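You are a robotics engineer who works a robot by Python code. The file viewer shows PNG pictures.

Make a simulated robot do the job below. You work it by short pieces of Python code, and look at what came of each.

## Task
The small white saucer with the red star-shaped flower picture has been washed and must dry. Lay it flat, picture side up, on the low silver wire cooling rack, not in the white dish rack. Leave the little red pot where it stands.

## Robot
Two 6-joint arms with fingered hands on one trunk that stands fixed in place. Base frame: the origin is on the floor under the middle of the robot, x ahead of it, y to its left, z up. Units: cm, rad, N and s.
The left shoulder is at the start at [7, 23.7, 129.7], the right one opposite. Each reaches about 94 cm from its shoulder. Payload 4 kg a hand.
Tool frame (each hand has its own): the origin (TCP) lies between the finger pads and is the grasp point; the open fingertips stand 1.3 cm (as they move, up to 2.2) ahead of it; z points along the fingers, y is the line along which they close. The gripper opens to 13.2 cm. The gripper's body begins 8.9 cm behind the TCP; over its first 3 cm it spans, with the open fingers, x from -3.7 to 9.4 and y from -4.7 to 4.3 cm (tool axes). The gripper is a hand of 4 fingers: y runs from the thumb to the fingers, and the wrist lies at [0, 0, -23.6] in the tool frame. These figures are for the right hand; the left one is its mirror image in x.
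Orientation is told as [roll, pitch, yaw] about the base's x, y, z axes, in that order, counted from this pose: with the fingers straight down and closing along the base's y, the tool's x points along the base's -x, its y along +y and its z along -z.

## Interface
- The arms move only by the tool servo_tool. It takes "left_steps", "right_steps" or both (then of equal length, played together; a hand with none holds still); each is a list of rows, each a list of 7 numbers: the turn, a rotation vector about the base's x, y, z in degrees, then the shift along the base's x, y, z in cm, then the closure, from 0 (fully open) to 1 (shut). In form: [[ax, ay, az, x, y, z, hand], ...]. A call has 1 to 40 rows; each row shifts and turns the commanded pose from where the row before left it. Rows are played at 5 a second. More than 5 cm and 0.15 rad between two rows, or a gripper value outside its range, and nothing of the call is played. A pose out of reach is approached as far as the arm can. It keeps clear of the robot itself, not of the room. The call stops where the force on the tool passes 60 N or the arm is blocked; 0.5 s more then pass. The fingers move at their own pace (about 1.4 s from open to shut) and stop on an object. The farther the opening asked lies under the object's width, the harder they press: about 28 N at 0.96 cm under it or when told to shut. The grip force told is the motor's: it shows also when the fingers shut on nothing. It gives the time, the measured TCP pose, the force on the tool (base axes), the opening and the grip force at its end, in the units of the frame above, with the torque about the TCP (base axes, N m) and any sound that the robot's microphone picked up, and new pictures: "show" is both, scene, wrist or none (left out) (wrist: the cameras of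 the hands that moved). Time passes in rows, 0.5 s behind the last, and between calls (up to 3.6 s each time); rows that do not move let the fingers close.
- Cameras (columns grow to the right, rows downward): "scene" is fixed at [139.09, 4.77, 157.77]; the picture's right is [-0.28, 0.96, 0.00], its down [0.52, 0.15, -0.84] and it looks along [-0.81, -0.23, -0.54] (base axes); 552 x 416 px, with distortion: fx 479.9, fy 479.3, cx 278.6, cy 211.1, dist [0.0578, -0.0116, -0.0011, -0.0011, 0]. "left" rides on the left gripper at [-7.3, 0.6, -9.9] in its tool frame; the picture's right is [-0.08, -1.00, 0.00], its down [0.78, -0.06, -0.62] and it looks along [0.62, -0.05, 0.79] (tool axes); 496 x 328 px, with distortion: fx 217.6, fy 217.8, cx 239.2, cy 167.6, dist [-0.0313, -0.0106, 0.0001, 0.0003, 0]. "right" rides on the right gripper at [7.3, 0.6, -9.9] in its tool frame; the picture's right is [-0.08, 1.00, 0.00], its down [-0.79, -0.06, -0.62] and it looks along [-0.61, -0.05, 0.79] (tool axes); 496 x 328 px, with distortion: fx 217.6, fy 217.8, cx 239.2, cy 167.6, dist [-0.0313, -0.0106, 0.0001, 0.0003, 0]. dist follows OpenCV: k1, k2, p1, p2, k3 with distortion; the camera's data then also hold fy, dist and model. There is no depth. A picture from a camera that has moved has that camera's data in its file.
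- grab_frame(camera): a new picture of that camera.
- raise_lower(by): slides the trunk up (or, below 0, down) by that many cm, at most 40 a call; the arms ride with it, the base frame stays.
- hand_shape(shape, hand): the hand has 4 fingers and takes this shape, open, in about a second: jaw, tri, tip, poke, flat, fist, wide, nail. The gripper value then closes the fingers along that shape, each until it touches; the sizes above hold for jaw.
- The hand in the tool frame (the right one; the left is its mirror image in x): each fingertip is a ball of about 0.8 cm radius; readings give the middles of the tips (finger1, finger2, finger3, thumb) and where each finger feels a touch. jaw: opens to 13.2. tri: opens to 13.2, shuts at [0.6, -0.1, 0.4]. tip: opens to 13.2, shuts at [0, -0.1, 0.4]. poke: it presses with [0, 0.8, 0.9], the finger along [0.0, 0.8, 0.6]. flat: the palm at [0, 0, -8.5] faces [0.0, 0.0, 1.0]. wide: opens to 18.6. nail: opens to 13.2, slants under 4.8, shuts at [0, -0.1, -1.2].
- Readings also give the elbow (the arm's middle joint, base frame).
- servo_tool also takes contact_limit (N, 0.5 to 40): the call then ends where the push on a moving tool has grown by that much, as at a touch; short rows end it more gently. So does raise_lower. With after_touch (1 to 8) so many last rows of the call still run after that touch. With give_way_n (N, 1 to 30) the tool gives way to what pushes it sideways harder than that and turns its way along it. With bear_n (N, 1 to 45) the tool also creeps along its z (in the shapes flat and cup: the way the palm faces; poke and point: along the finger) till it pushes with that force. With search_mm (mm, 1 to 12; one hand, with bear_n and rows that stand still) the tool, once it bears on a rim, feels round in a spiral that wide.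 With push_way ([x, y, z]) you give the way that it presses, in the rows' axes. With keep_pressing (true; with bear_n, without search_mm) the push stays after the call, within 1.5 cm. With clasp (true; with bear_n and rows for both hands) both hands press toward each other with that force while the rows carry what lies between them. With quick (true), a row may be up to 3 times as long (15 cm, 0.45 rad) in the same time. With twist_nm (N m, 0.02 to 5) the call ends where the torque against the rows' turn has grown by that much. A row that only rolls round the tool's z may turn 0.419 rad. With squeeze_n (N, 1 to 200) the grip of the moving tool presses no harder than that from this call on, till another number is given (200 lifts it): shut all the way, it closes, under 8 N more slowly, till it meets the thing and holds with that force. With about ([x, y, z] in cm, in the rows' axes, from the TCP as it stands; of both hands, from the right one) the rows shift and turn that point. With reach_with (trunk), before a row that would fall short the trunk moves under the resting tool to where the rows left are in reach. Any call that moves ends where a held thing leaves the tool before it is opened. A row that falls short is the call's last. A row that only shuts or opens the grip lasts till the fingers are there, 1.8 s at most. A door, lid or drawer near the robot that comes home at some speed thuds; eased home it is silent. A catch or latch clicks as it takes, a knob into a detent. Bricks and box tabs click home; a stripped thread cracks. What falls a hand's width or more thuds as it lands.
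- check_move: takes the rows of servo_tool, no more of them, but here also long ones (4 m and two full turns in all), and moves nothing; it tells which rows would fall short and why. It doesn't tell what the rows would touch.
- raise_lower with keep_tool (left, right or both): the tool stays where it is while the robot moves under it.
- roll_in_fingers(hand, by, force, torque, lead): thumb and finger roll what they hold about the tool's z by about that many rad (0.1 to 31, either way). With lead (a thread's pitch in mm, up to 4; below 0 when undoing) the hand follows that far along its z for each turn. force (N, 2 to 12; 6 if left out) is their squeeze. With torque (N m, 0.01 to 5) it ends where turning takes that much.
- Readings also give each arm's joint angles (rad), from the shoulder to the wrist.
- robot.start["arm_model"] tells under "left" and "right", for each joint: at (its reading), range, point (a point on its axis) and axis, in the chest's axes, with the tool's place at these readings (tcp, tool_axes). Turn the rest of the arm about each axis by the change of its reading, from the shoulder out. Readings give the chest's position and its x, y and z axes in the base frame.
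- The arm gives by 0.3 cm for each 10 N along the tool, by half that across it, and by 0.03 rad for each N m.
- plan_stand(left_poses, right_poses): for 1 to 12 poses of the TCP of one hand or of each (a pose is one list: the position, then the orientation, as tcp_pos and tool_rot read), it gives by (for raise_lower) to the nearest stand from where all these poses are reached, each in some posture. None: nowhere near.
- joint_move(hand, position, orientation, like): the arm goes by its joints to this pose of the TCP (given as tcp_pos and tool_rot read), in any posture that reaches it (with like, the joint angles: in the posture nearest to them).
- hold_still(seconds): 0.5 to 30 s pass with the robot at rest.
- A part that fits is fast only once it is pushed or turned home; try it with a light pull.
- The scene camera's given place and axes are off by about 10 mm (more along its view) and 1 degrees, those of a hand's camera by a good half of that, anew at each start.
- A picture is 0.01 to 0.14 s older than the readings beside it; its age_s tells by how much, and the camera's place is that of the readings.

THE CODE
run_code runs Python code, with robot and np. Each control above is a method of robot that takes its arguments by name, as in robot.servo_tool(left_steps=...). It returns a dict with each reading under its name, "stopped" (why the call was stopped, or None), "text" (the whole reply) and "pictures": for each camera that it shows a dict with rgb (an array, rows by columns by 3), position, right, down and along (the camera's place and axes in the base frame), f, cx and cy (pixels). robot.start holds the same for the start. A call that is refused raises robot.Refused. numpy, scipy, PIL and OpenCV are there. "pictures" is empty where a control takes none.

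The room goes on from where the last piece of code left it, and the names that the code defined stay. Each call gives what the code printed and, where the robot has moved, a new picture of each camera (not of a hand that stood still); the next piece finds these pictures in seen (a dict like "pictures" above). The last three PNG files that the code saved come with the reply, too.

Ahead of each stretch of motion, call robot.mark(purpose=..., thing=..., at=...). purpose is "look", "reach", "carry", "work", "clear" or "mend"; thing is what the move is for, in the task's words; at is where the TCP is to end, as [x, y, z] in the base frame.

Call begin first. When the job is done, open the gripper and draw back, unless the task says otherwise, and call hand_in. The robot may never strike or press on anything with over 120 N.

Request:
begin()

```text
The code runs in /workdir/runs/start0.
t: 0.0
left_tcp_pos: [69.82, 23.66, 98.58]
left_tool_rot: [-0.001, 0.0, -0.001]
left_force: [0.0, 0.5, -0.5]
left_ft_torque: [-0.02, -0.04, -0.03]
left_width: 13.18
left_grasp_force: 0.1
left_shape: jaw
left_fingertips: [[-2.24, 7.38, 0.47], [-0.03, 7.33, 0.51], [2.35, 7.42, 0.48], [0.02, -7.59, 0.46]]
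left_joint angles: [0.93, 0.0, 0.0, 1.077, 0.0, -2.005, 1.571]
left_elbow: [37.6, 23.6, 110.49]
right_tcp_pos: [41.96, -45.54, 113.54]
right_tool_rot: [0.0, 0.001, -0.001]
right_force: [-1.1, -0.3, -0.8]
right_ft_torque: [-0.03, -0.01, 0.02]
right_width: 13.17
right_grasp_force: 0.0
right_shape: jaw
right_fingertips: [[2.3, 7.4, 0.49], [-0.05, 7.41, 0.59], [-2.3, 7.44, 0.51], [-0.02, -7.53, 0.37]]
right_joint angles: [0.005, 1.895, 0.0, 2.044, -1.278, 1.429, 2.023]
right_elbow: [9.95, -57.68, 141.11]
trunk travel left (down, up): [-77.9, 16.1]
chest position: [-0.05, 0.07, 129.58]
chest axes: [[1.0, 0.0004, -0.0003], [-0.0004, 1.0, 0.0001], [0.0003, -0.0001, 1.0]]
at 0 s; pictures: scene, right, left
```

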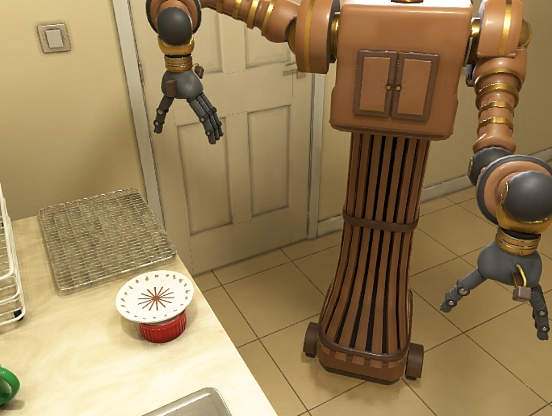

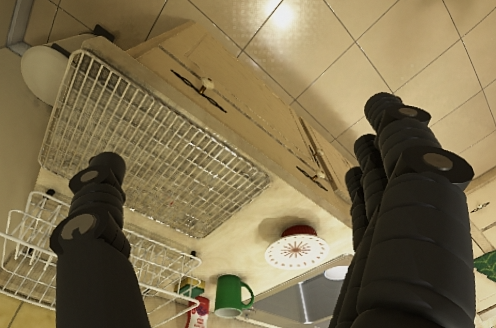

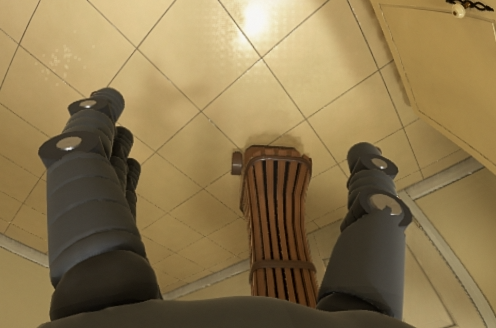

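```python
import numpy as np, cv2
from PIL import Image
S=robot.start
print(S.keys())
for k,p in S['pictures'].items():
    print(k,{a:(b if a!='rgb' else b.shape) for a,b in p.items()})
print(S['arm_model'])
def up(rgb,box,s,name):
    x0,y0,x1,y1=box
    im=cv2.resize(rgb[y0:y1,x0:x1],None,fx=s,fy=s,interpolation=cv2.INTER_CUBIC)
    Image.fromarray(im).save(name)
up(S['pictures']['scene']['rgb'],(0,160,280,416),4,'a.png')
up(S['pictures']['right']['rgb'],(0,0,496,328),2.5,'b.png')
up(S['pictures']['scene']['rgb'],(100,255,210,355),9,'c.png')
```

```text
dict_keys(['stopped', 'text', 't', 'left_tcp_pos', 'left_tool_rot', 'left_force', 'left_ft_torque', 'left_width', 'left_grasp_force', 'left_shape', 'left_fingertips', 'left_joint angles', 'left_elbow', 'right_tcp_pos', 'right_tool_rot', 'right_force', 'right_ft_torque', 'right_width', 'right_grasp_force', 'right_shape', 'right_fingertips', 'right_joint angles', 'right_elbow', 'trunk travel left (down, up)', 'chest position', 'chest axes', 'pictures', 'arm_model'])
scene {'position': array([139.09,   4.77, 157.77]), 'right': array([-0.277 ,  0.9609,  0.    ]), 'down': array([ 0.5207,  0.1501, -0.8404]), 'along': array([-0.8075, -0.2328, -0.5419]), 'f': 479.9, 'cx': 278.6, 'cy': 211.1, 'fy': 479.3, 'dist': array([ 0.0578, -0.0116, -0.0011, -0.0011,  0.    ]), 'model': 'radial', 'age_s': 0.063, 'rgb': (416, 552, 3)}
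right {'position': array([ 34.66, -44.91, 123.51]), 'right': array([7.550e-02, 9.971e-01, 3.000e-04]), 'down': array([ 0.785 , -0.0596,  0.6167]), 'along': array([ 0.6149, -0.0463, -0.7872]), 'f': 217.6, 'cx': 239.2, 'cy': 167.6, 'fy': 217.8, 'dist': array([-0.0313, -0.0106,  0.0001,  0.0003,  0.    ]), 'model': 'radial', 'age_s': 0.026, 'rgb': (328, 496, 3)}
left {'position': array([ 77.21,  24.26, 108.41]), 'right': array([ 0.0773, -0.997 , -0.    ]), 'down': array([-0.7849, -0.0609,  0.6166]), 'along': array([-0.6148, -0.0476, -0.7873]), 'f': 217.6, 'cx': 239.2, 'cy': 167.6, 'fy': 217.8, 'dist': array([-0.0313, -0.0106,  0.0001,  0.0003,  0.    ]), 'model': 'radial', 'age_s': 0.025, 'rgb': (328, 496, 3)}
{'left': {'at': [0.92956, 0.0, 0.0, 1.07652, -0.00017, -2.00608, 1.57062], 'range': [[-1.15192, 2.96706], [-0.40143, 2.56563], [0.0, 0.0], [0.03491, 2.51327], [-2.86234, 2.86234], [-2.00713, 2.00713], [-3.00197, 3.00197]], 'point': [[6.96, 16.39, 0.03], [6.96, 23.68, 0.03], [15.58, 23.68, -6.4], [37.56, 23.68, -18.89], [48.79, 23.68, -17.12], [69.84, 23.68, -7.31], [69.85, 23.68, -12.81]], 'axis': [[0.0, -1.0, 0.0001], [0.5979, 0.0001, 0.8016], [0.0, 0.0, 0.0], [0.0, -1.0, 0.0001], [-0.9066, 0.0, -0.422], [0.0001, -1.0, 0.0], [-0.0003, 0.0, 1.0]], 'slides': [False, False, False, False, False, False, False], 'tcp': [69.85, 23.68, -30.95], 'tool_axes': [[-1.0, 0.0001, -0.0003], [0.0001, 1.0, 0.0], [0.0003, 0.0, -1.0]]}, 'right': {'at': [0.00471, 1.8949, 0.0, 2.04413, -1.2781, 1.42908, 2.02231], 'range': [[-1.15192, 2.96706], [-0.40143, 2.56563], [0.0, 0.0], [0.03491, 2.51327], [-2.86234, 2.86234], [-2.00713, 2.00713], [-3.00197, 3.00197]], 'point': [[6.96, -16.37, 0.03], [6.96, -23.66, 0.03], [6.94, -33.85, 3.46], [10.03, -57.64, 11.46], [21.18, -55.55, 10.82], [41.88,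 -45.51, 7.55], [41.88, -45.51, 2.05]], 'axis': [[0.0, -1.0, 0.0001], [-1.0, 0.0, -0.0051], [0.0, 0.0, 0.0], [-0.0048, 0.3186, 0.9479], [0.8908, 0.4321, -0.1407], [-0.4365, 0.8997, -0.0003], [0.0006, 0.0, -1.0]], 'slides': [False, False, False, False, False, False, False], 'tcp': [41.89, -45.51, -16.08], 'tool_axes': [[-1.0, -0.0002, -0.0006], [-0.0002, 1.0, 0.0], [0.0006, 0.0, -1.0]]}}
at 0 s; pictures: a.png, b.png, c.png
```

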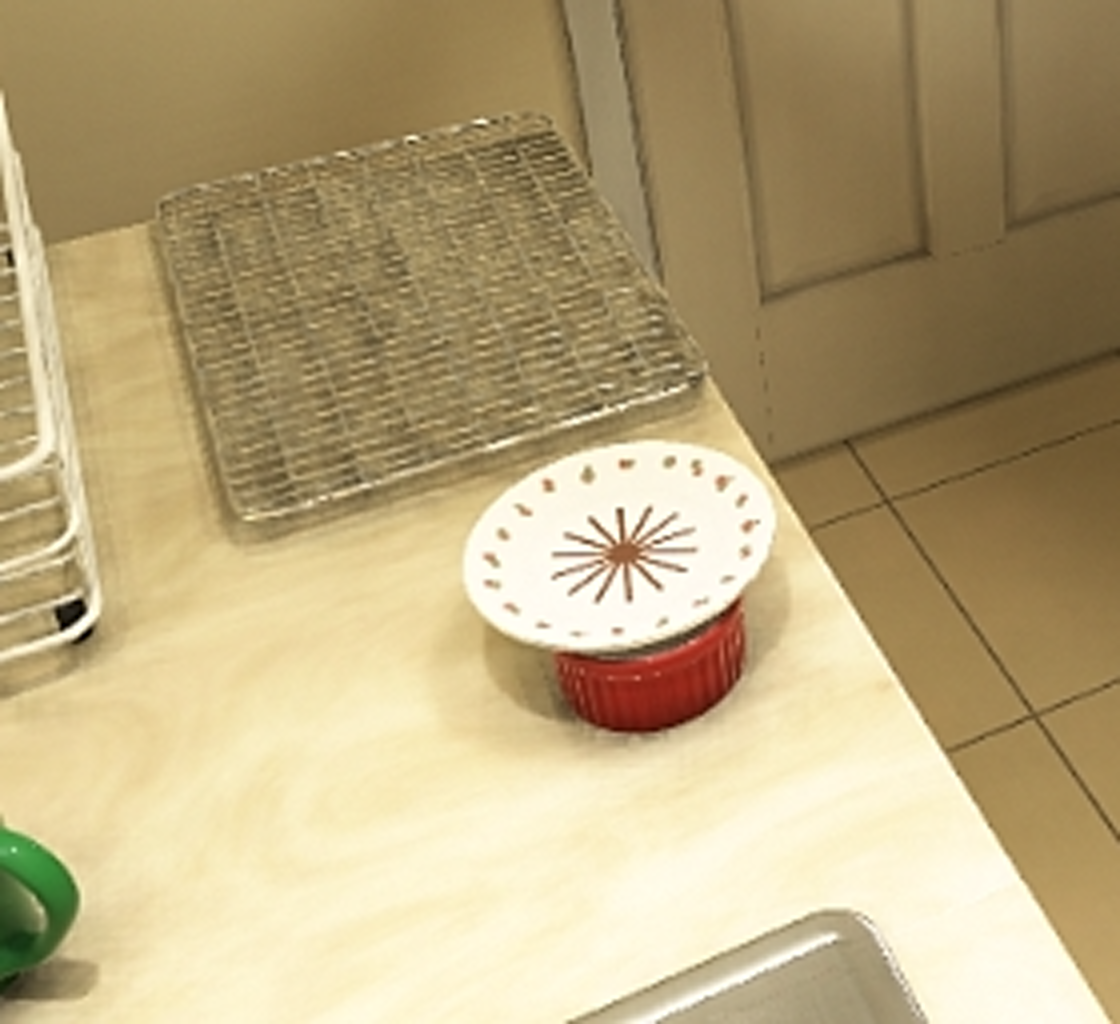

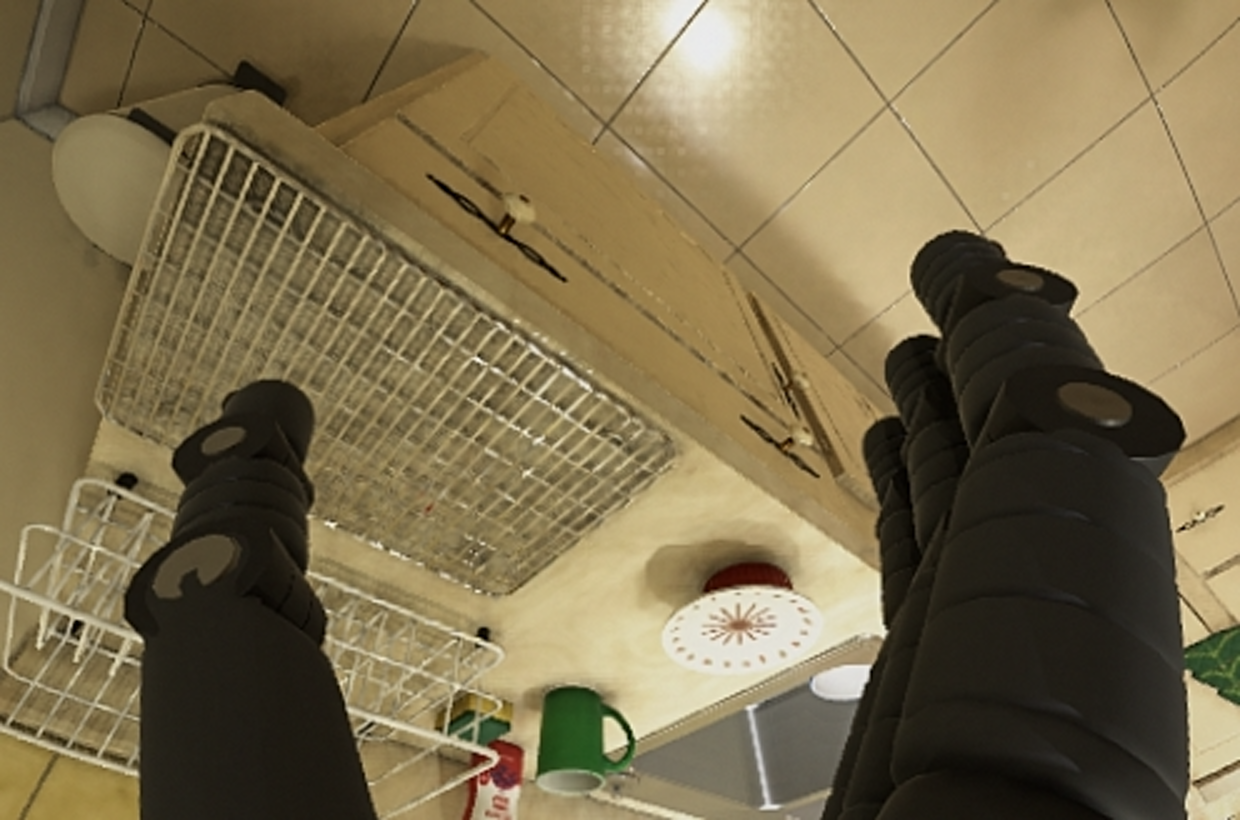

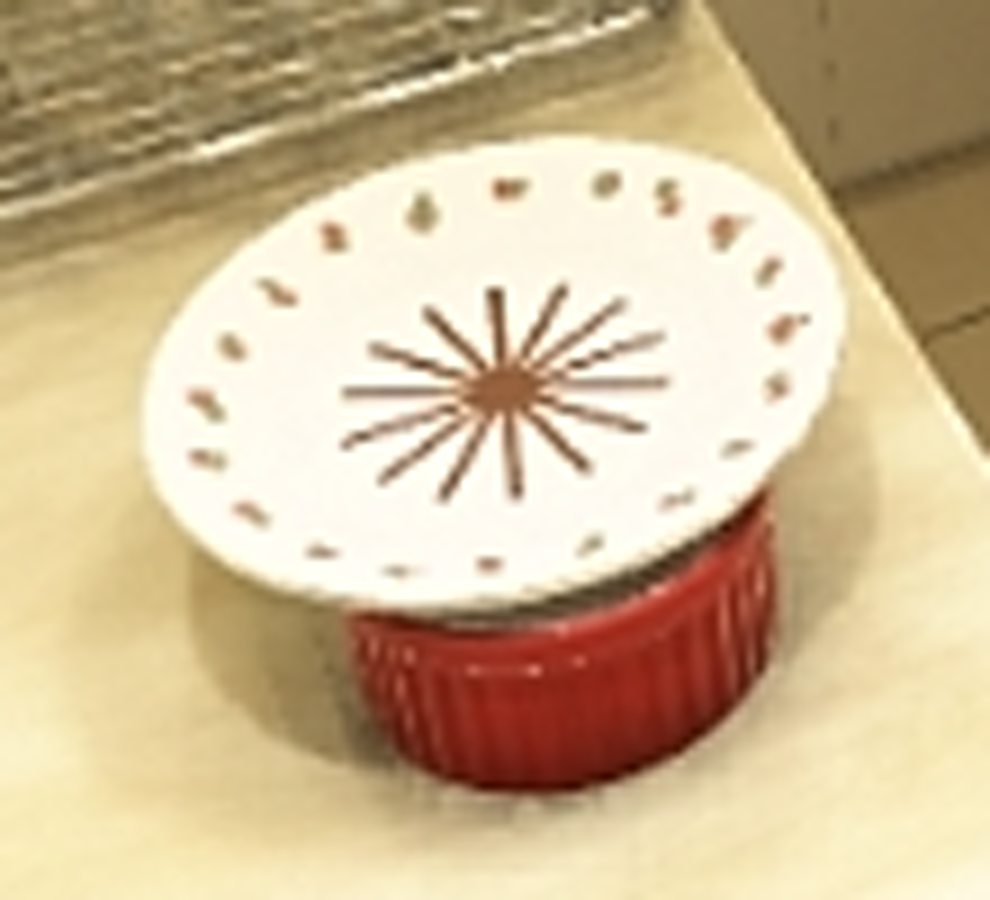

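```python
def K(p): return np.array([[p['f'],0,p['cx']],[0,p['fy'],p['cy']],[0,0,1.]])
def Rm(p): return np.array([p['right'],p['down'],p['along']])
def ray(p,uv):
    n=cv2.undistortPoints(np.array([[uv]],float),K(p),np.array(p['dist'],float))[0,0]
    d=Rm(p).T@np.array([n[0],n[1],1]); return np.array(p['position']),d/np.linalg.norm(d)
def proj(p,X):
    X=np.atleast_2d(X).astype(float)
    c=(X-p['position'])@Rm(p).T
    return cv2.projectPoints(c,np.zeros(3),np.zeros(3),K(p),np.array(p['dist'],float))[0][:,0]
def tri(*obs):
    A=np.zeros((3,3));b=np.zeros(3);rs=[]
    for p,uv in obs:
        o,d=ray(p,uv);M=np.eye(3)-np.outer(d,d);A+=M;b+=M@o;rs.append((o,M))
    X=np.linalg.solve(A,b)
    return X.round(2),[round(float(np.linalg.norm(M@(X-o))),2) for o,M in rs]
def onz(p,uv,z):
    o,d=ray(p,uv);return o+d*(z-o[2])/d[2]
sc=S['pictures']['scene'];rc=S['pictures']['right']
def u(x,y,s,x0=0,y0=0): return (x0+(x+.5)/s-.5,y0+(y+.5)/s-.5)
print('saucer',tri((sc,u(503,390,9,100,255)),(rc,u(740,624,2.5))))
print('rack near front',tri((sc,u(705,375,4,0,160)),(rc,u(678,452,2.5))))
print('rack near back',tri((sc,u(240,520,4,0,160)),(rc,u(502,594,2.5))))
print('rack far front',tri((sc,u(545,113,4,0,160)),(rc,u(195,126,2.5))))
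print('rack far back',tri((sc,u(160,200,4,0,160)),(rc,u(100,412,2.5))))
print('dishrack foot',tri((sc,u(75,620,4,0,160)),(rc,u(484,635,2.5))))
up(rc['rgb'],(250,205,360,295),9,'b.png')
up(rc['rgb'],(20,30,290,260),4.5,'a.png')
```

```text
saucer (array([ 81.51, -35.42,  95.7 ]), [0.16, 0.16])
rack near front (array([ 63.42, -40.89,  91.45]), [0.06, 0.06])
rack near back (array([ 80.68, -57.93,  91.66]), [0.15, 0.15])
rack far front (array([ 37.85, -66.68,  90.51]), [0.84, 0.84])
rack far back (array([ 55.49, -83.38,  91.49]), [0.97, 0.97])
dishrack foot (array([ 88.34, -61.29,  91.37]), [0.31, 0.31])
at 0 s; pictures: b.png, a.png
```

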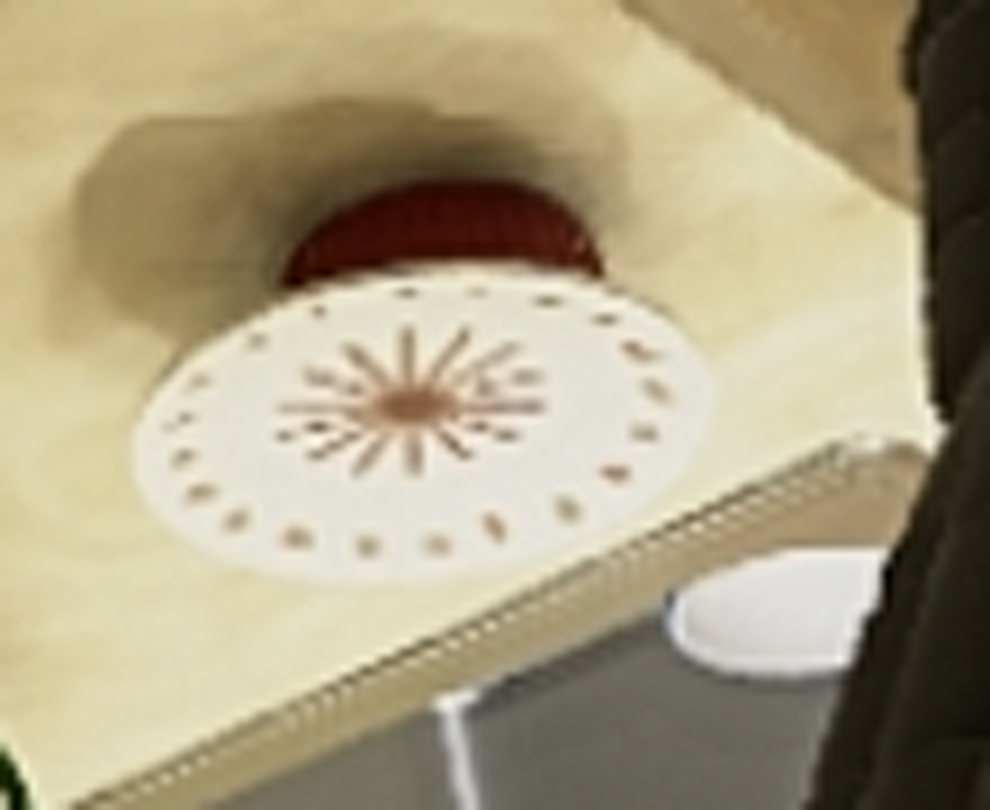

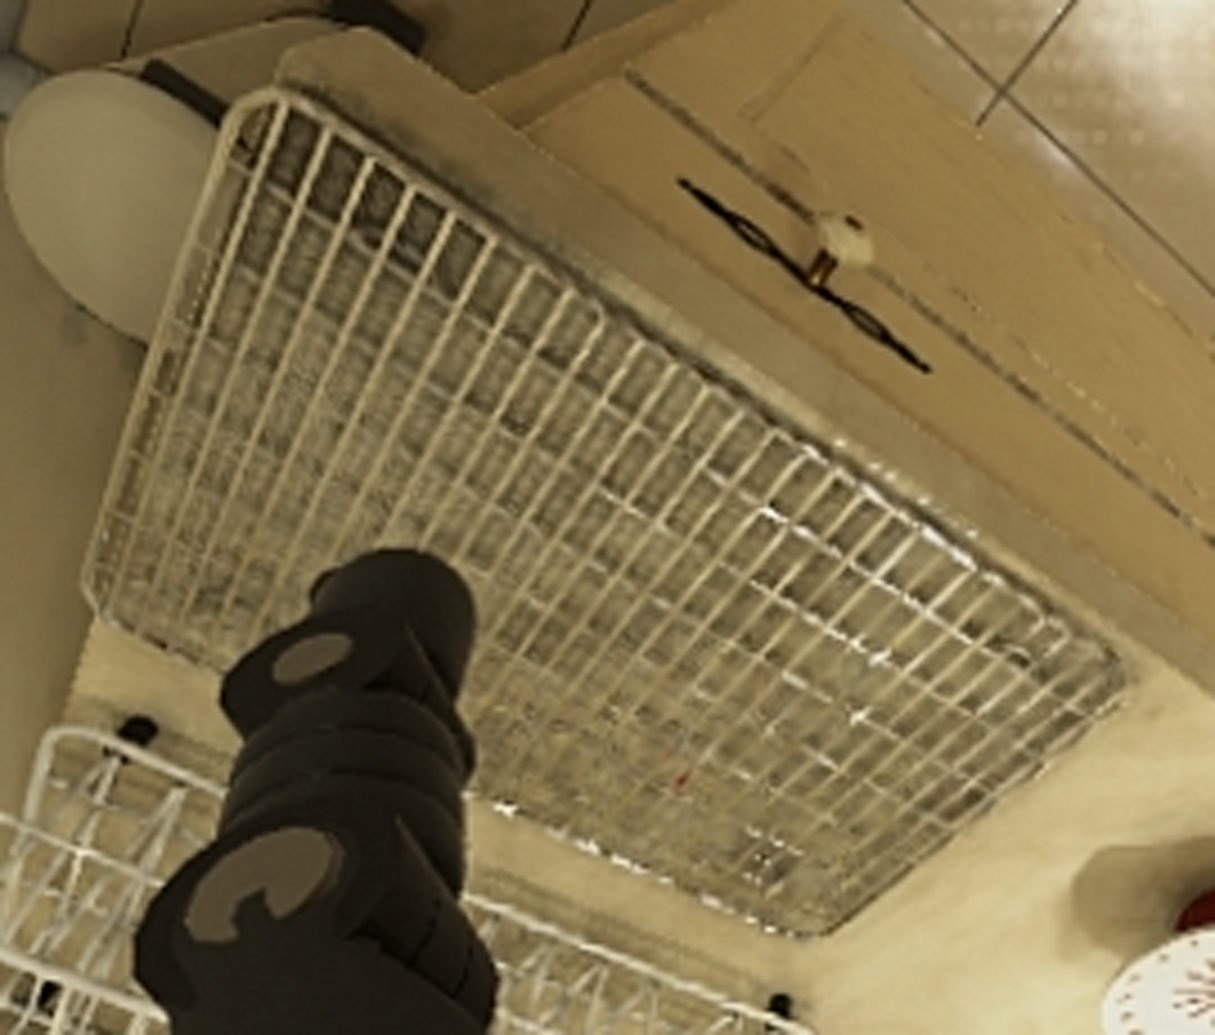

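```python
from scipy.optimize import least_squares
from scipy import ndimage as ndi
def rim_pts(p,c,rmin,rmax,n=90,ch=2):
    im=p['rgb'].astype(float)[:,:,ch]
    out=[]
    for a in np.linspace(0,2*np.pi,n,endpoint=False):
        r=np.arange(rmin,rmax,.1)
        xs=c[0]+r*np.cos(a);ys=c[1]+r*np.sin(a)
        v=ndi.map_coordinates(im,[ys,xs],order=1)
        out.append((a,r,v))
    return out
def contour(p,seed,thr,s=8,box=None):
    x0,y0,x1,y1=box
    im=cv2.resize(p['rgb'][y0:y1,x0:x1],None,fx=s,fy=s,interpolation=cv2.INTER_CUBIC)
    m=(im[:,:,2]>thr).astype(np.uint8)
    m=cv2.morphologyEx(m,cv2.MORPH_OPEN,np.ones((5,5),np.uint8))
    cs,_=cv2.findContours(m,cv2.RETR_EXTERNAL,cv2.CHAIN_APPROX_NONE)
    sd=((seed[0]-x0)*s,(seed[1]-y0)*s)
    c=[c for c in cs if cv2.pointPolygonTest(c,sd,False)>0][0][:,0].astype(float)
    return np.c_[x0+(c[:,0]+.5)/s-.5,y0+(c[:,1]+.5)/s-.5][::10]
print(sc['rgb'][300,110:125],rc['rgb'][255,258:270])
c1=contour(sc,(140,298),195,box=(100,255,210,355))
c2=contour(rc,(280,255),185,box=(255,225,335,278))
def circ(c,r,n=(0,0,1),N=360):
    n=np.array(n,float);n/=np.linalg.norm(n);a=np.cross(n,[1,0,0]);a/=np.linalg.norm(a);b=np.cross(n,a)
    t=np.linspace(0,2*np.pi,N)[:,None]
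    return np.array(c)+r*(np.cos(t)*a+np.sin(t)*b)
def res(x,obs,tilt=True):
    n=np.array([x[4],x[5],1.]) if tilt else np.array([0,0,1.]);n/=np.linalg.norm(n);o=[]
    for p,cc in obs:
        for uv in cc:
            oo,d=ray(p,uv);t=((x[:3]-oo)@n)/(d@n);X=oo+t*d
            o.append((np.linalg.norm(X-x[:3])-x[3])*p['f']/t*.7)
    return np.array(o)
for tilt in (False,True):
    f=least_squares(res,[81.5,-35.4,97,7,0,0],args=([(sc,c1),(rc,c2)],tilt),loss='soft_l1',f_scale=.3)
    print(f.x.round(3),np.abs(f.fun).mean())
def draw(p,box,s,curves,name,pts=None):
    x0,y0,x1,y1=box
    im=cv2.resize(p['rgb'][y0:y1,x0:x1],None,fx=s,fy=s,interpolation=cv2.INTER_CUBIC).copy()
    cols=[(0,0,255),(0,255,0),(255,0,255),(0,255,255),(255,128,0),(255,0,0)]
    for i,cu in enumerate(curves):
        q=(proj(p,cu)-[x0,y0]+.5)*s-.5
        cv2.polylines(im,[q.round().astype(np.int32)],False,cols[i%6],1,cv2.LINE_AA)
    if pts is not None:
        for q in (pts-[x0,y0]+.5)*s-.5: cv2.circle(im,tuple(int(v) for v in q),2,(255,0,0),-1)
    Image.fromarray(im).save(name)
x=f.x
cur=[circ(x[:3],x[3],(x[4],x[5],1))]
draw(sc,(100,255,210,355),9,cur,'a.png',c1)
draw(rc,(250,205,360,295),9,cur,'b.png',c2)
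```

```text
[[241 223 168]
 [239 221 165]
 [237 219 163]
 [235 217 162]
 [231 215 163]
 [236 223 182]
 [255 253 228]
 [255 252 237]
 [255 252 240]
 [255 252 239]
 [255 253 237]
 [255 248 224]
 [212 189 156]
 [176 156 119]
 [198 186 154]] [[221 211 167]
 [221 211 167]
 [221 211 167]
 [221 211 165]
 [218 209 164]
 [217 210 168]
 [220 214 182]
 [233 229 208]
 [231 229 214]
 [231 229 214]
 [232 228 209]
 [206 199 175]]
[ 81.711 -35.331  96.972   7.001   0.      0.   ] 1.7859993363382523
[ 8.1803e+01 -3.5180e+01  9.7059e+01  7.2350e+00 -6.6000e-02 -1.0000e-02] 1.1128444271789066
at 0 s; pictures: a.png, b.png
```

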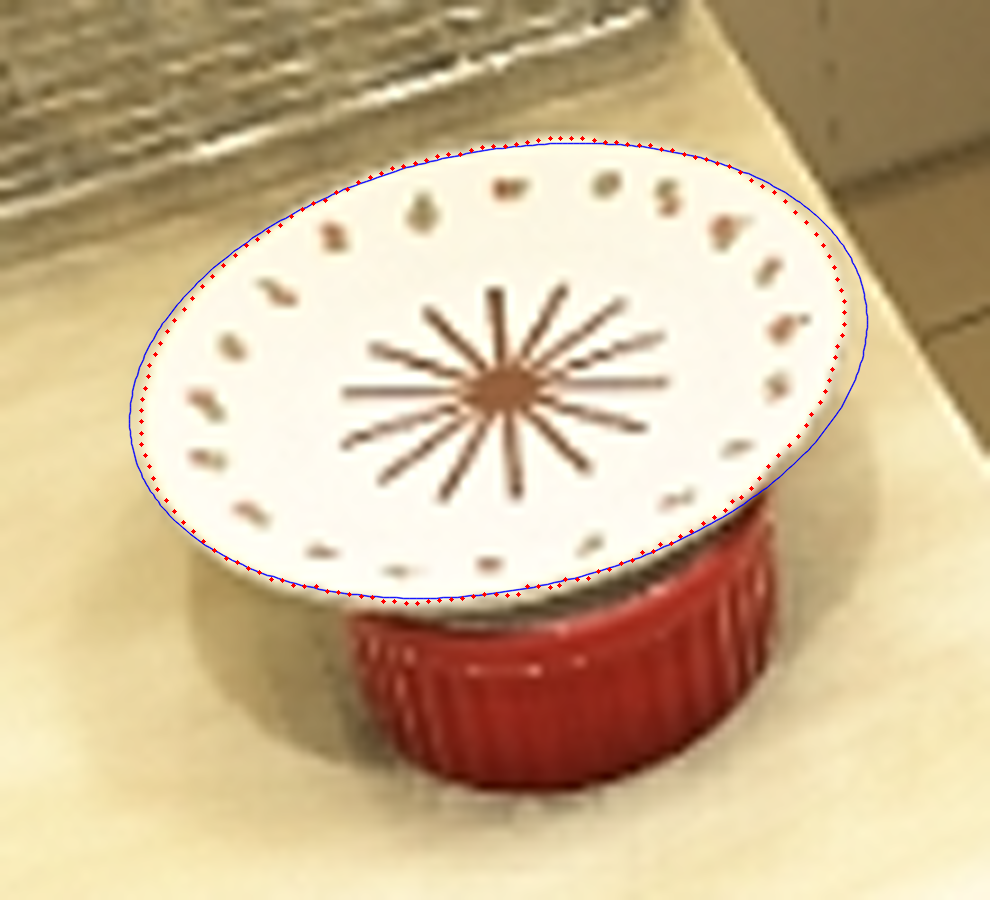

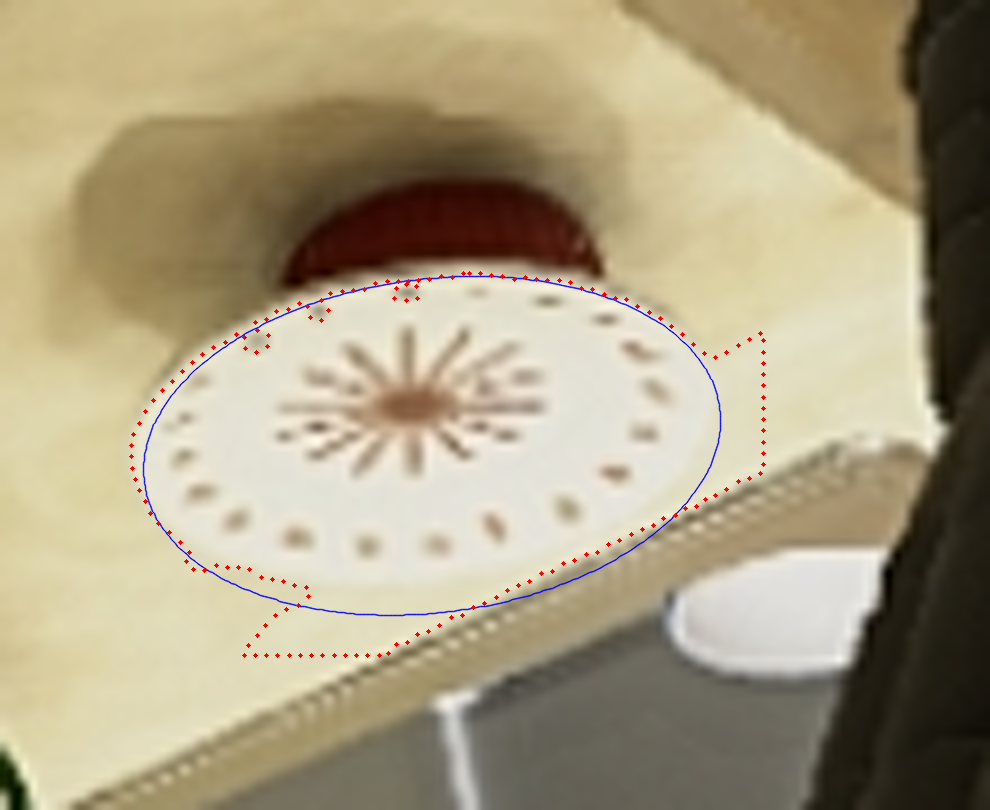

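```python
c2=np.array([u(x,y,9,250,205) for x,y in [(132,455),(145,410),(190,358),(250,315),(330,280),(400,266),(470,262),(540,268),(610,288),(670,320),(705,360),(714,395),(700,445),(660,495),(600,535),(520,566),(440,582),(360,584),(280,574),(210,550),(160,515),(138,485)]])
for tilt in (False,True):
    f=least_squares(res,[81.5,-35.4,97,7,0,0],args=([(sc,c1[::6]),(rc,c2)],tilt),loss='soft_l1',f_scale=.3)
    print(f.x.round(3),np.abs(f.fun).mean())
    if not tilt: xs=f.x.copy()
# pot bottom
pb1=np.array([u(x,y,9,100,255) for x,y in [(385,725),(420,760),(470,783),(540,792),(610,782),(680,752),(740,705),(768,660)]])
pb2=np.array([u(x,y,9,250,205) for x,y in [(305,240),(345,208),(400,187),(460,179),(520,185),(565,205),(590,235)]])
f=least_squares(res,[81,-35,90,4,0,0],args=([(sc,pb1),(rc,pb2)],False))
print('pot bottom',f.x.round(2),np.abs(f.fun).mean());pb=f.x
cur=[circ(xs[:3],xs[3]),circ(pb[:3],pb[3]),circ(pb[:3]+[0,0,4.5],pb[3]+.3)]
draw(sc,(100,255,210,355),9,cur,'a.png')
draw(rc,(250,205,360,295),9,cur,'b.png')
# counter front edge
e1=[u(x,y,4,0,160) for x,y in [(720,395),(800,520),(950,760),(1110,1015)]]
e2=[u(x,y,9,250,205) for x,y in [(620,3),(770,112),(915,212)]]
for z in (89,90,91):
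    print(z,[ (lambda X:round((X[0]-X[1])/2**.5,2))(onz(sc,q,z)) for q in e1],[ (lambda X:round((X[0]-X[1])/2**.5,2))(onz(rc,q,z)) for q in e2])
```

```text
[ 81.445 -35.555  96.624   6.983   0.      0.   ] 0.7403139706717141
[ 8.1446e+01 -3.5437e+01  9.6675e+01  7.1260e+00 -3.8000e-02 -1.3000e-02] 0.28660688855907446
pot bottom [ 83.02 -33.71  90.81   4.29   0.     0.  ] 0.23702723907049847
89 [np.float64(72.88), np.float64(72.7), np.float64(72.54), np.float64(72.34)] [np.float64(73.08), np.float64(73.07), np.float64(72.91)]
90 [np.float64(73.2), np.float64(73.03), np.float64(72.86), np.float64(72.67)] [np.float64(72.59), np.float64(72.58), np.float64(72.43)]
91 [np.float64(73.52), np.float64(73.35), np.float64(73.19), np.float64(73.0)] [np.float64(72.1), np.float64(72.09), np.float64(71.94)]
at 0 s; pictures: a.png, b.png
```

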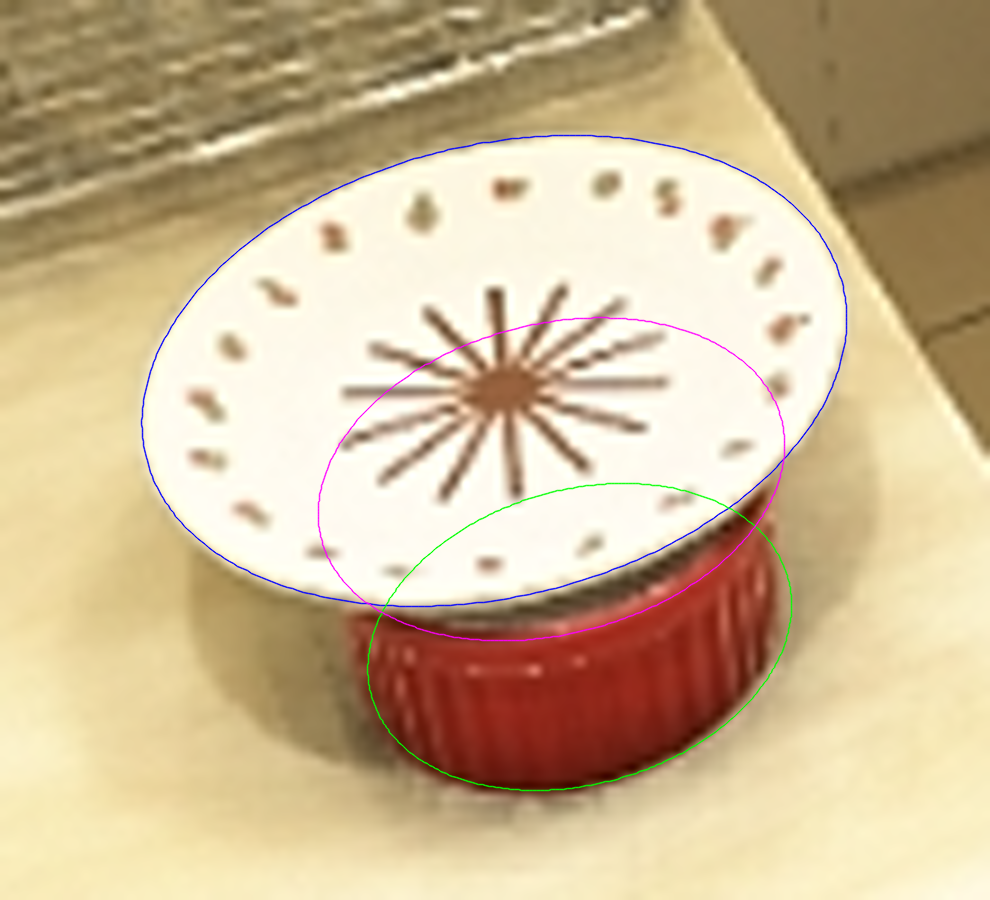

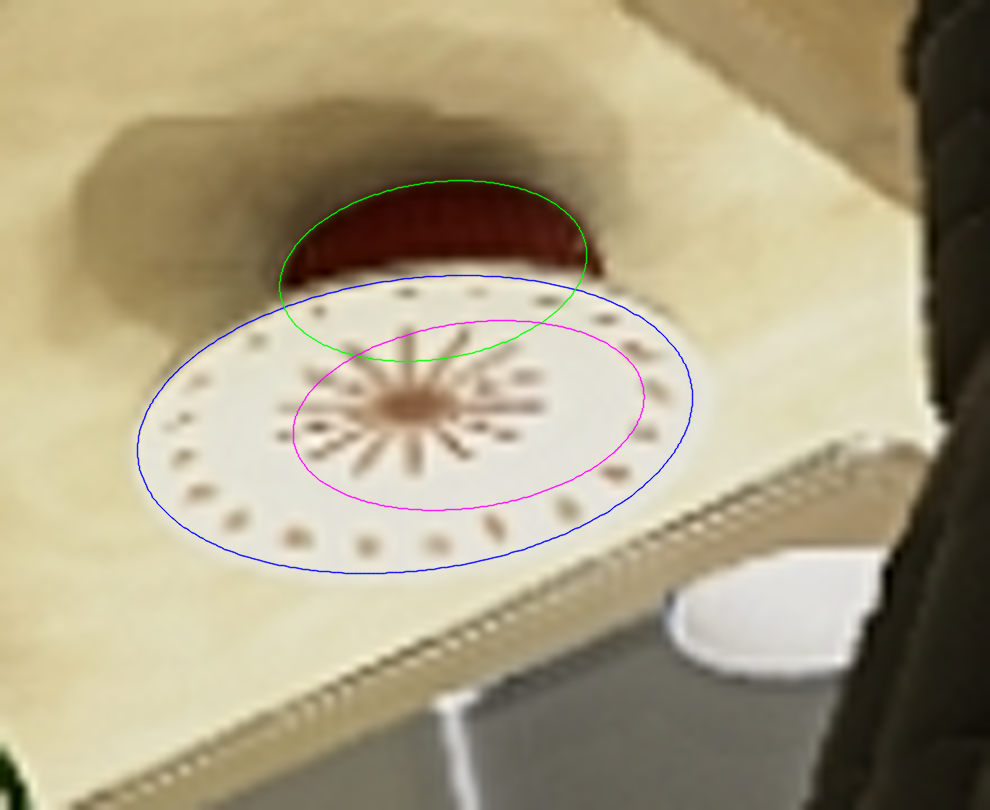

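```python
from scipy.spatial.transform import Rotation as Rot
R0=np.diag([-1.,1,-1])
def Rtool(rpy): return Rot.from_euler('xyz',rpy).as_matrix()@R0
def pose(r): return np.array(r['right_tcp_pos']),Rtool(r['right_tool_rot'])
p0,Rs=pose(S)
def ontoolx(p,uv,x,P,R):
    o,d=ray(p,uv);o=R.T@(o-P);d=R.T@d
    return (o+d*(x-o[0])/d[0]).round(2)
for nm,q,x in [('thumb j2',(195,570),1.1),('thumb j3',(222,441),1.0),('f j2',(1095,403),3.3),('f j3',(1020,279),3.2)]:
    print(nm,ontoolx(rc,u(*q,2.5),x,p0,Rs))
print(proj(rc,p0+np.array(S['right_fingertips'])@Rs.T)*2.5)
up(sc['rgb'],(430,220,552,360),7,'a.png')
up(sc['rgb'],(135,40,245,155),8,'b.png')
C=np.array([81.45,-35.45,96.7])
for tilt in (0,10,13,15,18,22):
    Rg=Rtool([0,-np.radians(tilt),np.radians(-9)])
    rv=Rot.from_matrix(Rg@Rs.T).as_rotvec(degrees=True)
    r=robot.check_move(right_steps=[[*rv,*(C+[0,0,8]-p0),0],[0,0,0,0,0,-8,0]])
    print(tilt,Rg[:,2].round(2),r['text'])
```

```text
thumb j2 [ 1.1  -5.91 -5.1 ]
thumb j3 [ 1.   -7.36 -1.87]
f j2 [ 3.3   6.08 -5.07]
f j3 [ 3.2   7.35 -1.59]
[[944.45373142 276.87452327]
 [911.94500654 369.98149434]
 [890.24745711 445.15728094]
 [284.76259399 412.80447139]]
0 [ 0.  0. -1.] right hand would fall short: row 1, 2 (row 1: joint 2 at its end (1 is at the shoulder); short by 29.1 cm and 0.105 rad; no clear posture reaches the last pose from here; it does with the tool turned by [-0.087, -0.524, 0.0] rad about the base axes; with reach_with the robot looks for a place from which the rows are in reach)
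right fingertips at the last pose, as now bent (base frame): [[80.3, -27.8, 96.2], [82.6, -28.1, 96.2], [84.8, -28.5, 96.2], [80.3, -42.8, 96.3]]
10 [ 0.17 -0.03 -0.98] right hand would fall short: row 1, 2 (row 1: joint 2 at its end (1 is at the shoulder); short by 27.8 cm and 0.14 rad; no clear posture reaches the last pose from here; it does with the tool turned by [-0.087, -0.524, 0.0] rad about the base axes; with reach_with the robot looks for a place from which the rows are in reach)
right fingertips at the last pose, as now bent (base frame): [[80.4, -27.8, 95.8], [82.7, -28.1, 96.2], [84.9, -28.5, 96.6], [80.3, -42.9, 96.3]]
13 [ 0.22 -0.04 -0.97] right hand would fall short: row 1, 2 (row 1: joint 2 at its end (1 is at the shoulder); short by 27.5 cm and 0.192 rad; the last pose is in reach with the trunk moved by -5.0 cm; with reach_with the robot looks for a place from which the rows are in reach)
right fingertips at the last pose, as now bent (base frame): [[80.5, -27.8, 95.7], [82.7, -28.1, 96.2], [84.9, -28.5, 96.7], [80.3, -42.9, 96.3]]
15 [ 0.26 -0.04 -0.97] right hand would fall short: row 1, 2 (row 1: joint 2 at its end (1 is at the shoulder); short by 27.3 cm and 0.209 rad; another posture of the arm reaches the last pose; with reach_with the robot looks for a place from which the rows are in reach)
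right fingertips at the last pose, as now bent (base frame): [[80.5, -27.8, 95.6], [82.7, -28.1, 96.2], [84.9, -28.5, 96.8], [80.4, -42.9, 96.3]]
18 [ 0.31 -0.05 -0.95] right hand would fall short: row 1, 2 (row 1: joint 2 at its end (1 is at the shoulder); short by 26.7 cm and 0.227 rad; another posture of the arm reaches the last pose; with reach_with the robot looks for a place from which the rows are in reach)
right fingertips at the last pose, as now bent (base frame): [[80.6, -27.8, 95.5], [82.7, -28.1, 96.2], [84.9, -28.5, 96.9], [80.4, -42.9, 96.3]]
22 [ 0.37 -0.06 -0.93] right hand would fall short: row 1, 2 (row 1: joint 2 at its end (1 is at the shoulder); short by 26.4 cm and 0.262 rad; another posture of the arm reaches the last pose; with reach_with the robot looks for a place from which the rows are in reach)
right fingertips at the last pose, as now bent (base frame): [[80.6, -27.8, 95.4], [82.8, -28.1, 96.2], [84.9, -28.5, 97.1], [80.4, -42.9, 96.3]]
at 0 s; pictures: scene, a.png, b.png
```

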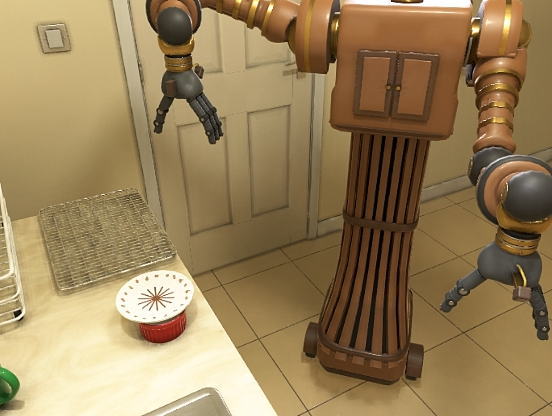

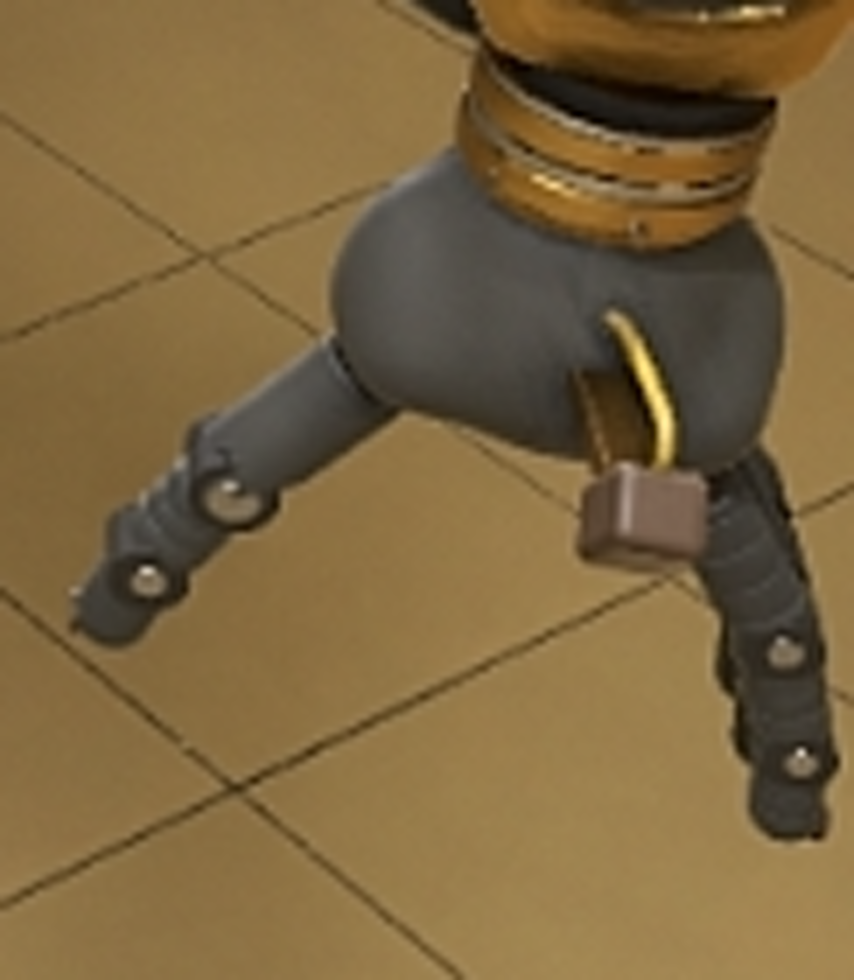

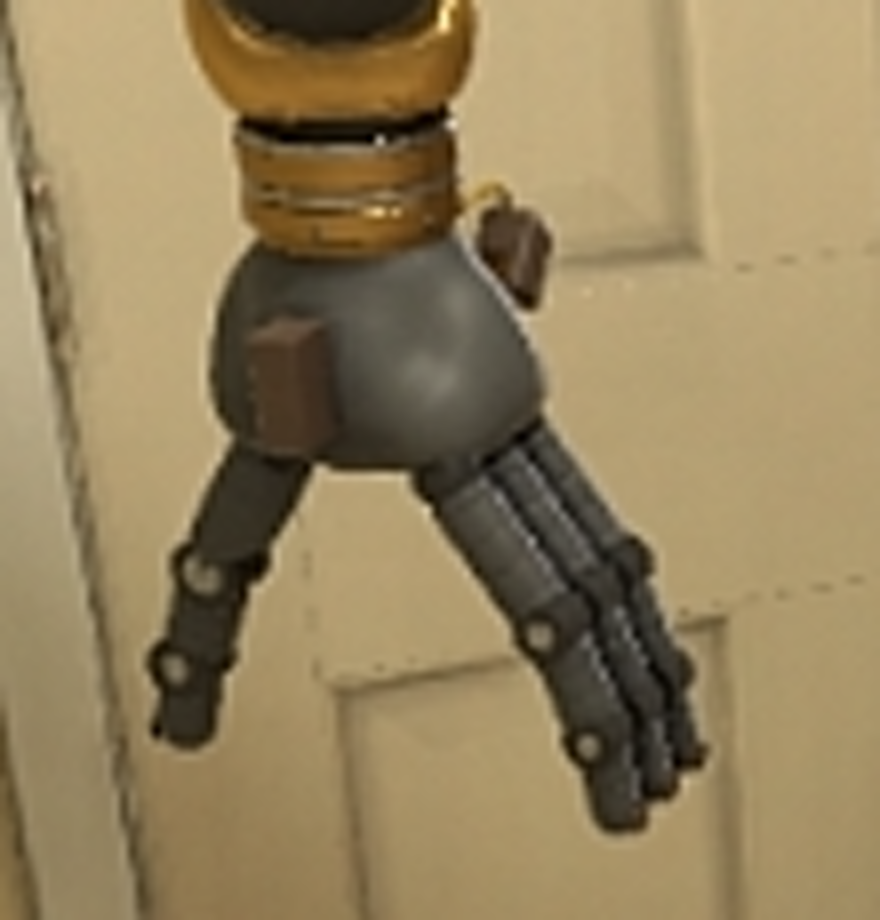

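```python
AM=S['arm_model']['right']
q0=np.array(AM['at']);rng=np.array(AM['range']);PT=np.array(AM['point']);AX=np.array(AM['axis'])
chest=np.array(S['chest position'])
def fk(q,dz=0,full=False):
    R=np.eye(3);t=np.zeros(3);pts=[]
    for i in range(7):
        pts.append(R@PT[i]+t)
        if i==2: continue
        Ri=Rot.from_rotvec(AX[i]/np.linalg.norm(AX[i])*(q[i]-q0[i])).as_matrix()
        t=t+R@(PT[i]-Ri@PT[i]);R=R@Ri
    P=R@np.array(AM['tcp'])+t+chest+[0,0,dz];RR=R@np.array(AM['tool_axes']).T
    return (P,RR,np.array(pts)+chest+[0,0,dz]) if full else (P,RR)
idx=[0,1,3,4,5,6]
def ik(P,R,qs,dz=0,bounded=True):
    def f(x):
        q=np.zeros(7);q[idx]=x;p,r=fk(q,dz)
        return np.r_[p-P,30*Rot.from_matrix(r@R.T).as_rotvec()]
    lo,hi=rng[idx,0],rng[idx,1]
    s=least_squares(f,np.clip(qs[idx],lo+1e-4,hi-1e-4),bounds=(lo,hi)) if bounded else least_squares(f,qs[idx])
    q=np.zeros(7);q[idx]=s.x;return q,np.linalg.norm(s.fun)
print(fk(q0))
rs=np.random.RandomState(0)
def allik(P,R,dz=0):
    sol=[]
    for k in range(25):
        q,e=ik(P,R,rs.uniform(rng[:,0],rng[:,1]),dz)
        if e<.05 and not any(np.abs(q-s).max()<.05 for s in sol): sol.append(q)
    return sol
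for nm,P,tilt,yaw in [('grasp',C,17,-9),('pre',C+[-3,0,8],17,-9),('place',np.array([60,-61,93.3]),17,-9),('place',np.array([60,-61,93.3]),17,-35)]:
    Rg=Rtool([0,-np.radians(tilt),np.radians(yaw)])
    for q in allik(P,Rg): print(nm,q.round(2),'elbow',fk(q,0,True)[2][3].round(1))
```

```text
(array([ 41.84, -45.44, 113.5 ]), array([[-1.e+00, -2.e-04,  6.e-04],
       [-2.e-04,  1.e+00,  0.e+00],
       [-6.e-04,  0.e+00, -1.e+00]]))
grasp [ 1.17  0.16  0.    0.51  0.06 -1.38 -1.56] elbow [ 40.7 -29.3 118.6]
pre [ 1.08  0.18  0.    0.91  0.08 -1.7  -1.54] elbow [ 39.5 -30.1 115.9]
place [ 0.48  0.82  0.    1.25  0.76 -1.53 -1.65] elbow [ 21.  -49.9 109.5]
place [ 0.48  0.82  0.    1.25 -2.38  1.53  1.49] elbow [ 21.  -49.9 109.5]
place [-1.06  2.32  0.    1.25  2.71 -0.47 -1.85] elbow [ 29.7 -49.9 138.8]
place [-1.06  2.32  0.    1.25 -0.43  0.47  1.29] elbow [ 29.7 -49.9 138.8]
place [ 0.5   0.77  0.    1.29  0.57 -1.59 -1.18] elbow [ 22.  -48.5 108.4]
place [ 0.5   0.77  0.    1.29 -2.57  1.59  1.96] elbow [ 22.  -48.5 108.4]
place [-1.06  2.37  0.    1.29  2.4  -0.46 -1.07] elbow [ 30.9 -48.5 139.5]
at 0 s; pictures: none, as the robot has not moved
```

```python
def path(qa,qb,n=11):
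    Pa,Pb=fk(qa)[0],fk(qb)[0]
    for s in np.linspace(0,1,n):
        q=qa+(qb-qa)*s;P,R,pts=fk(q,0,True)
        d=Pb-Pa;t=np.clip((P-Pa)@d/(d@d),0,1)
        print(round(s,1),'tcp',P.round(1),'z',R[:,2].round(2),'wrist',pts[5].round(0),'elbow',pts[3].round(0),'off',np.linalg.norm(P-Pa-t*d).round(1))
Rg=Rtool([0,-np.radians(16),np.radians(-9)])
Ppre=C+[-4,0.6,11]
for q in allik(Ppre,Rg):
    print(q.round(2));path(q0,q)
# wrist kept on its side
for yaw in (-45,-35,15,25,35):
  for tilt in (18,20,24):
    Rg2=Rtool([0,-np.radians(tilt),np.radians(yaw)])
    q,e=ik(C,Rg2,np.array([1.17,.16,0,.5,-2.8,1.38,1.58]),-5)
    print(yaw,tilt,q.round(2),round(e,2))
```

```text
[ 1.11  0.18  0.    0.96  0.08 -1.8  -1.53]
0.0 tcp [ 41.8 -45.4 113.5] z [ 0.  0. -1.] wrist [ 42. -45. 137.] elbow [ 10. -58. 141.] off 0.0
0.1 tcp [ 51.4 -40.9 117.9] z [ 0.38  0.38 -0.84] wrist [ 42. -50. 138.] elbow [  9. -59. 135.] off 6.1
0.2 tcp [ 59.7 -40.6 126.9] z [ 0.7   0.56 -0.44] wrist [ 43. -54. 137.] elbow [ 10. -59. 130.] off 16.1
0.3 tcp [ 65.1 -45.6 136.7] z [0.88 0.47 0.04] wrist [ 44. -57. 136.] elbow [ 12. -59. 124.] off 27.2
0.4 tcp [ 67.8 -54.7 143. ] z [0.9  0.17 0.39] wrist [ 46. -59. 134.] elbow [ 15. -57. 119.] off 36.4
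0.5 tcp [ 69.2 -64.7 143. ] z [ 0.84 -0.24  0.49] wrist [ 49. -59. 131.] elbow [ 19. -54. 116.] off 41.6
0.6 tcp [ 71.1 -71.4 136.7] z [ 0.75 -0.58  0.32] wrist [ 53. -58. 129.] elbow [ 24. -51. 113.] off 42.3
0.7 tcp [ 74.1 -71.8 126.6] z [ 0.68 -0.73 -0.04] wrist [ 58. -54. 128.] elbow [ 28. -46. 112.] off 38.2
0.8 tcp [ 77.4 -64.5 116.4] z [ 0.62 -0.64 -0.46] wrist [ 63. -49. 127.] elbow [ 33. -41. 112.] off 29.3
0.9 tcp [ 79.2 -51.1 109.6] z [ 0.5  -0.37 -0.79] wrist [ 67. -42. 128.] elbow [ 37. -36. 114.] off 16.1
1.0 tcp [ 77.5 -34.8 107.7] z [ 0.27 -0.04 -0.96] wrist [ 71. -34. 130.] elbow [ 40. -30. 117.] off 0.0
-45 18 [ 1.02  0.27  0.    0.9  -2.86  1.61  2.16] 10.18
-45 20 [ 1.    0.27  0.    0.95 -2.86  1.6   2.16] 10.54
-45 24 [ 0.95  0.28  0.    1.02 -2.86  1.57  2.15] 11.27
-35 18 [ 1.03  0.26  0.    0.89 -2.86  1.59  1.99] 8.74
-35 20 [ 1.    0.27  0.    0.94 -2.86  1.58  1.99] 8.95
-35 24 [ 0.95  0.27  0.    1.02 -2.86  1.55  1.99] 9.4
15 18 [ 1.16  0.23  0.    0.64 -2.86  1.52  1.13] 1.62
15 20 [ 1.14  0.23  0.    0.68 -2.86  1.51  1.14] 1.01
15 24 [ 1.08  0.23  0.    0.78 -2.86  1.49  1.16] 0.0
25 18 [ 1.24  0.23  0.    0.49 -2.86  1.48  0.94] 0.61
25 20 [ 1.22  0.23  0.    0.54 -2.85  1.48  0.94] 0.0
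25 24 [ 1.13  0.25  0.    0.69 -2.79  1.49  0.96] 0.0
35 18 [ 1.39  0.23  0.    0.21 -2.86  1.38  0.72] 0.28
35 20 [ 1.33  0.24  0.    0.31 -2.82  1.42  0.72] 0.0
35 24 [ 1.21  0.26  0.    0.53 -2.74  1.47  0.74] 0.0
at 0 s; pictures: none, as the robot has not moved
```

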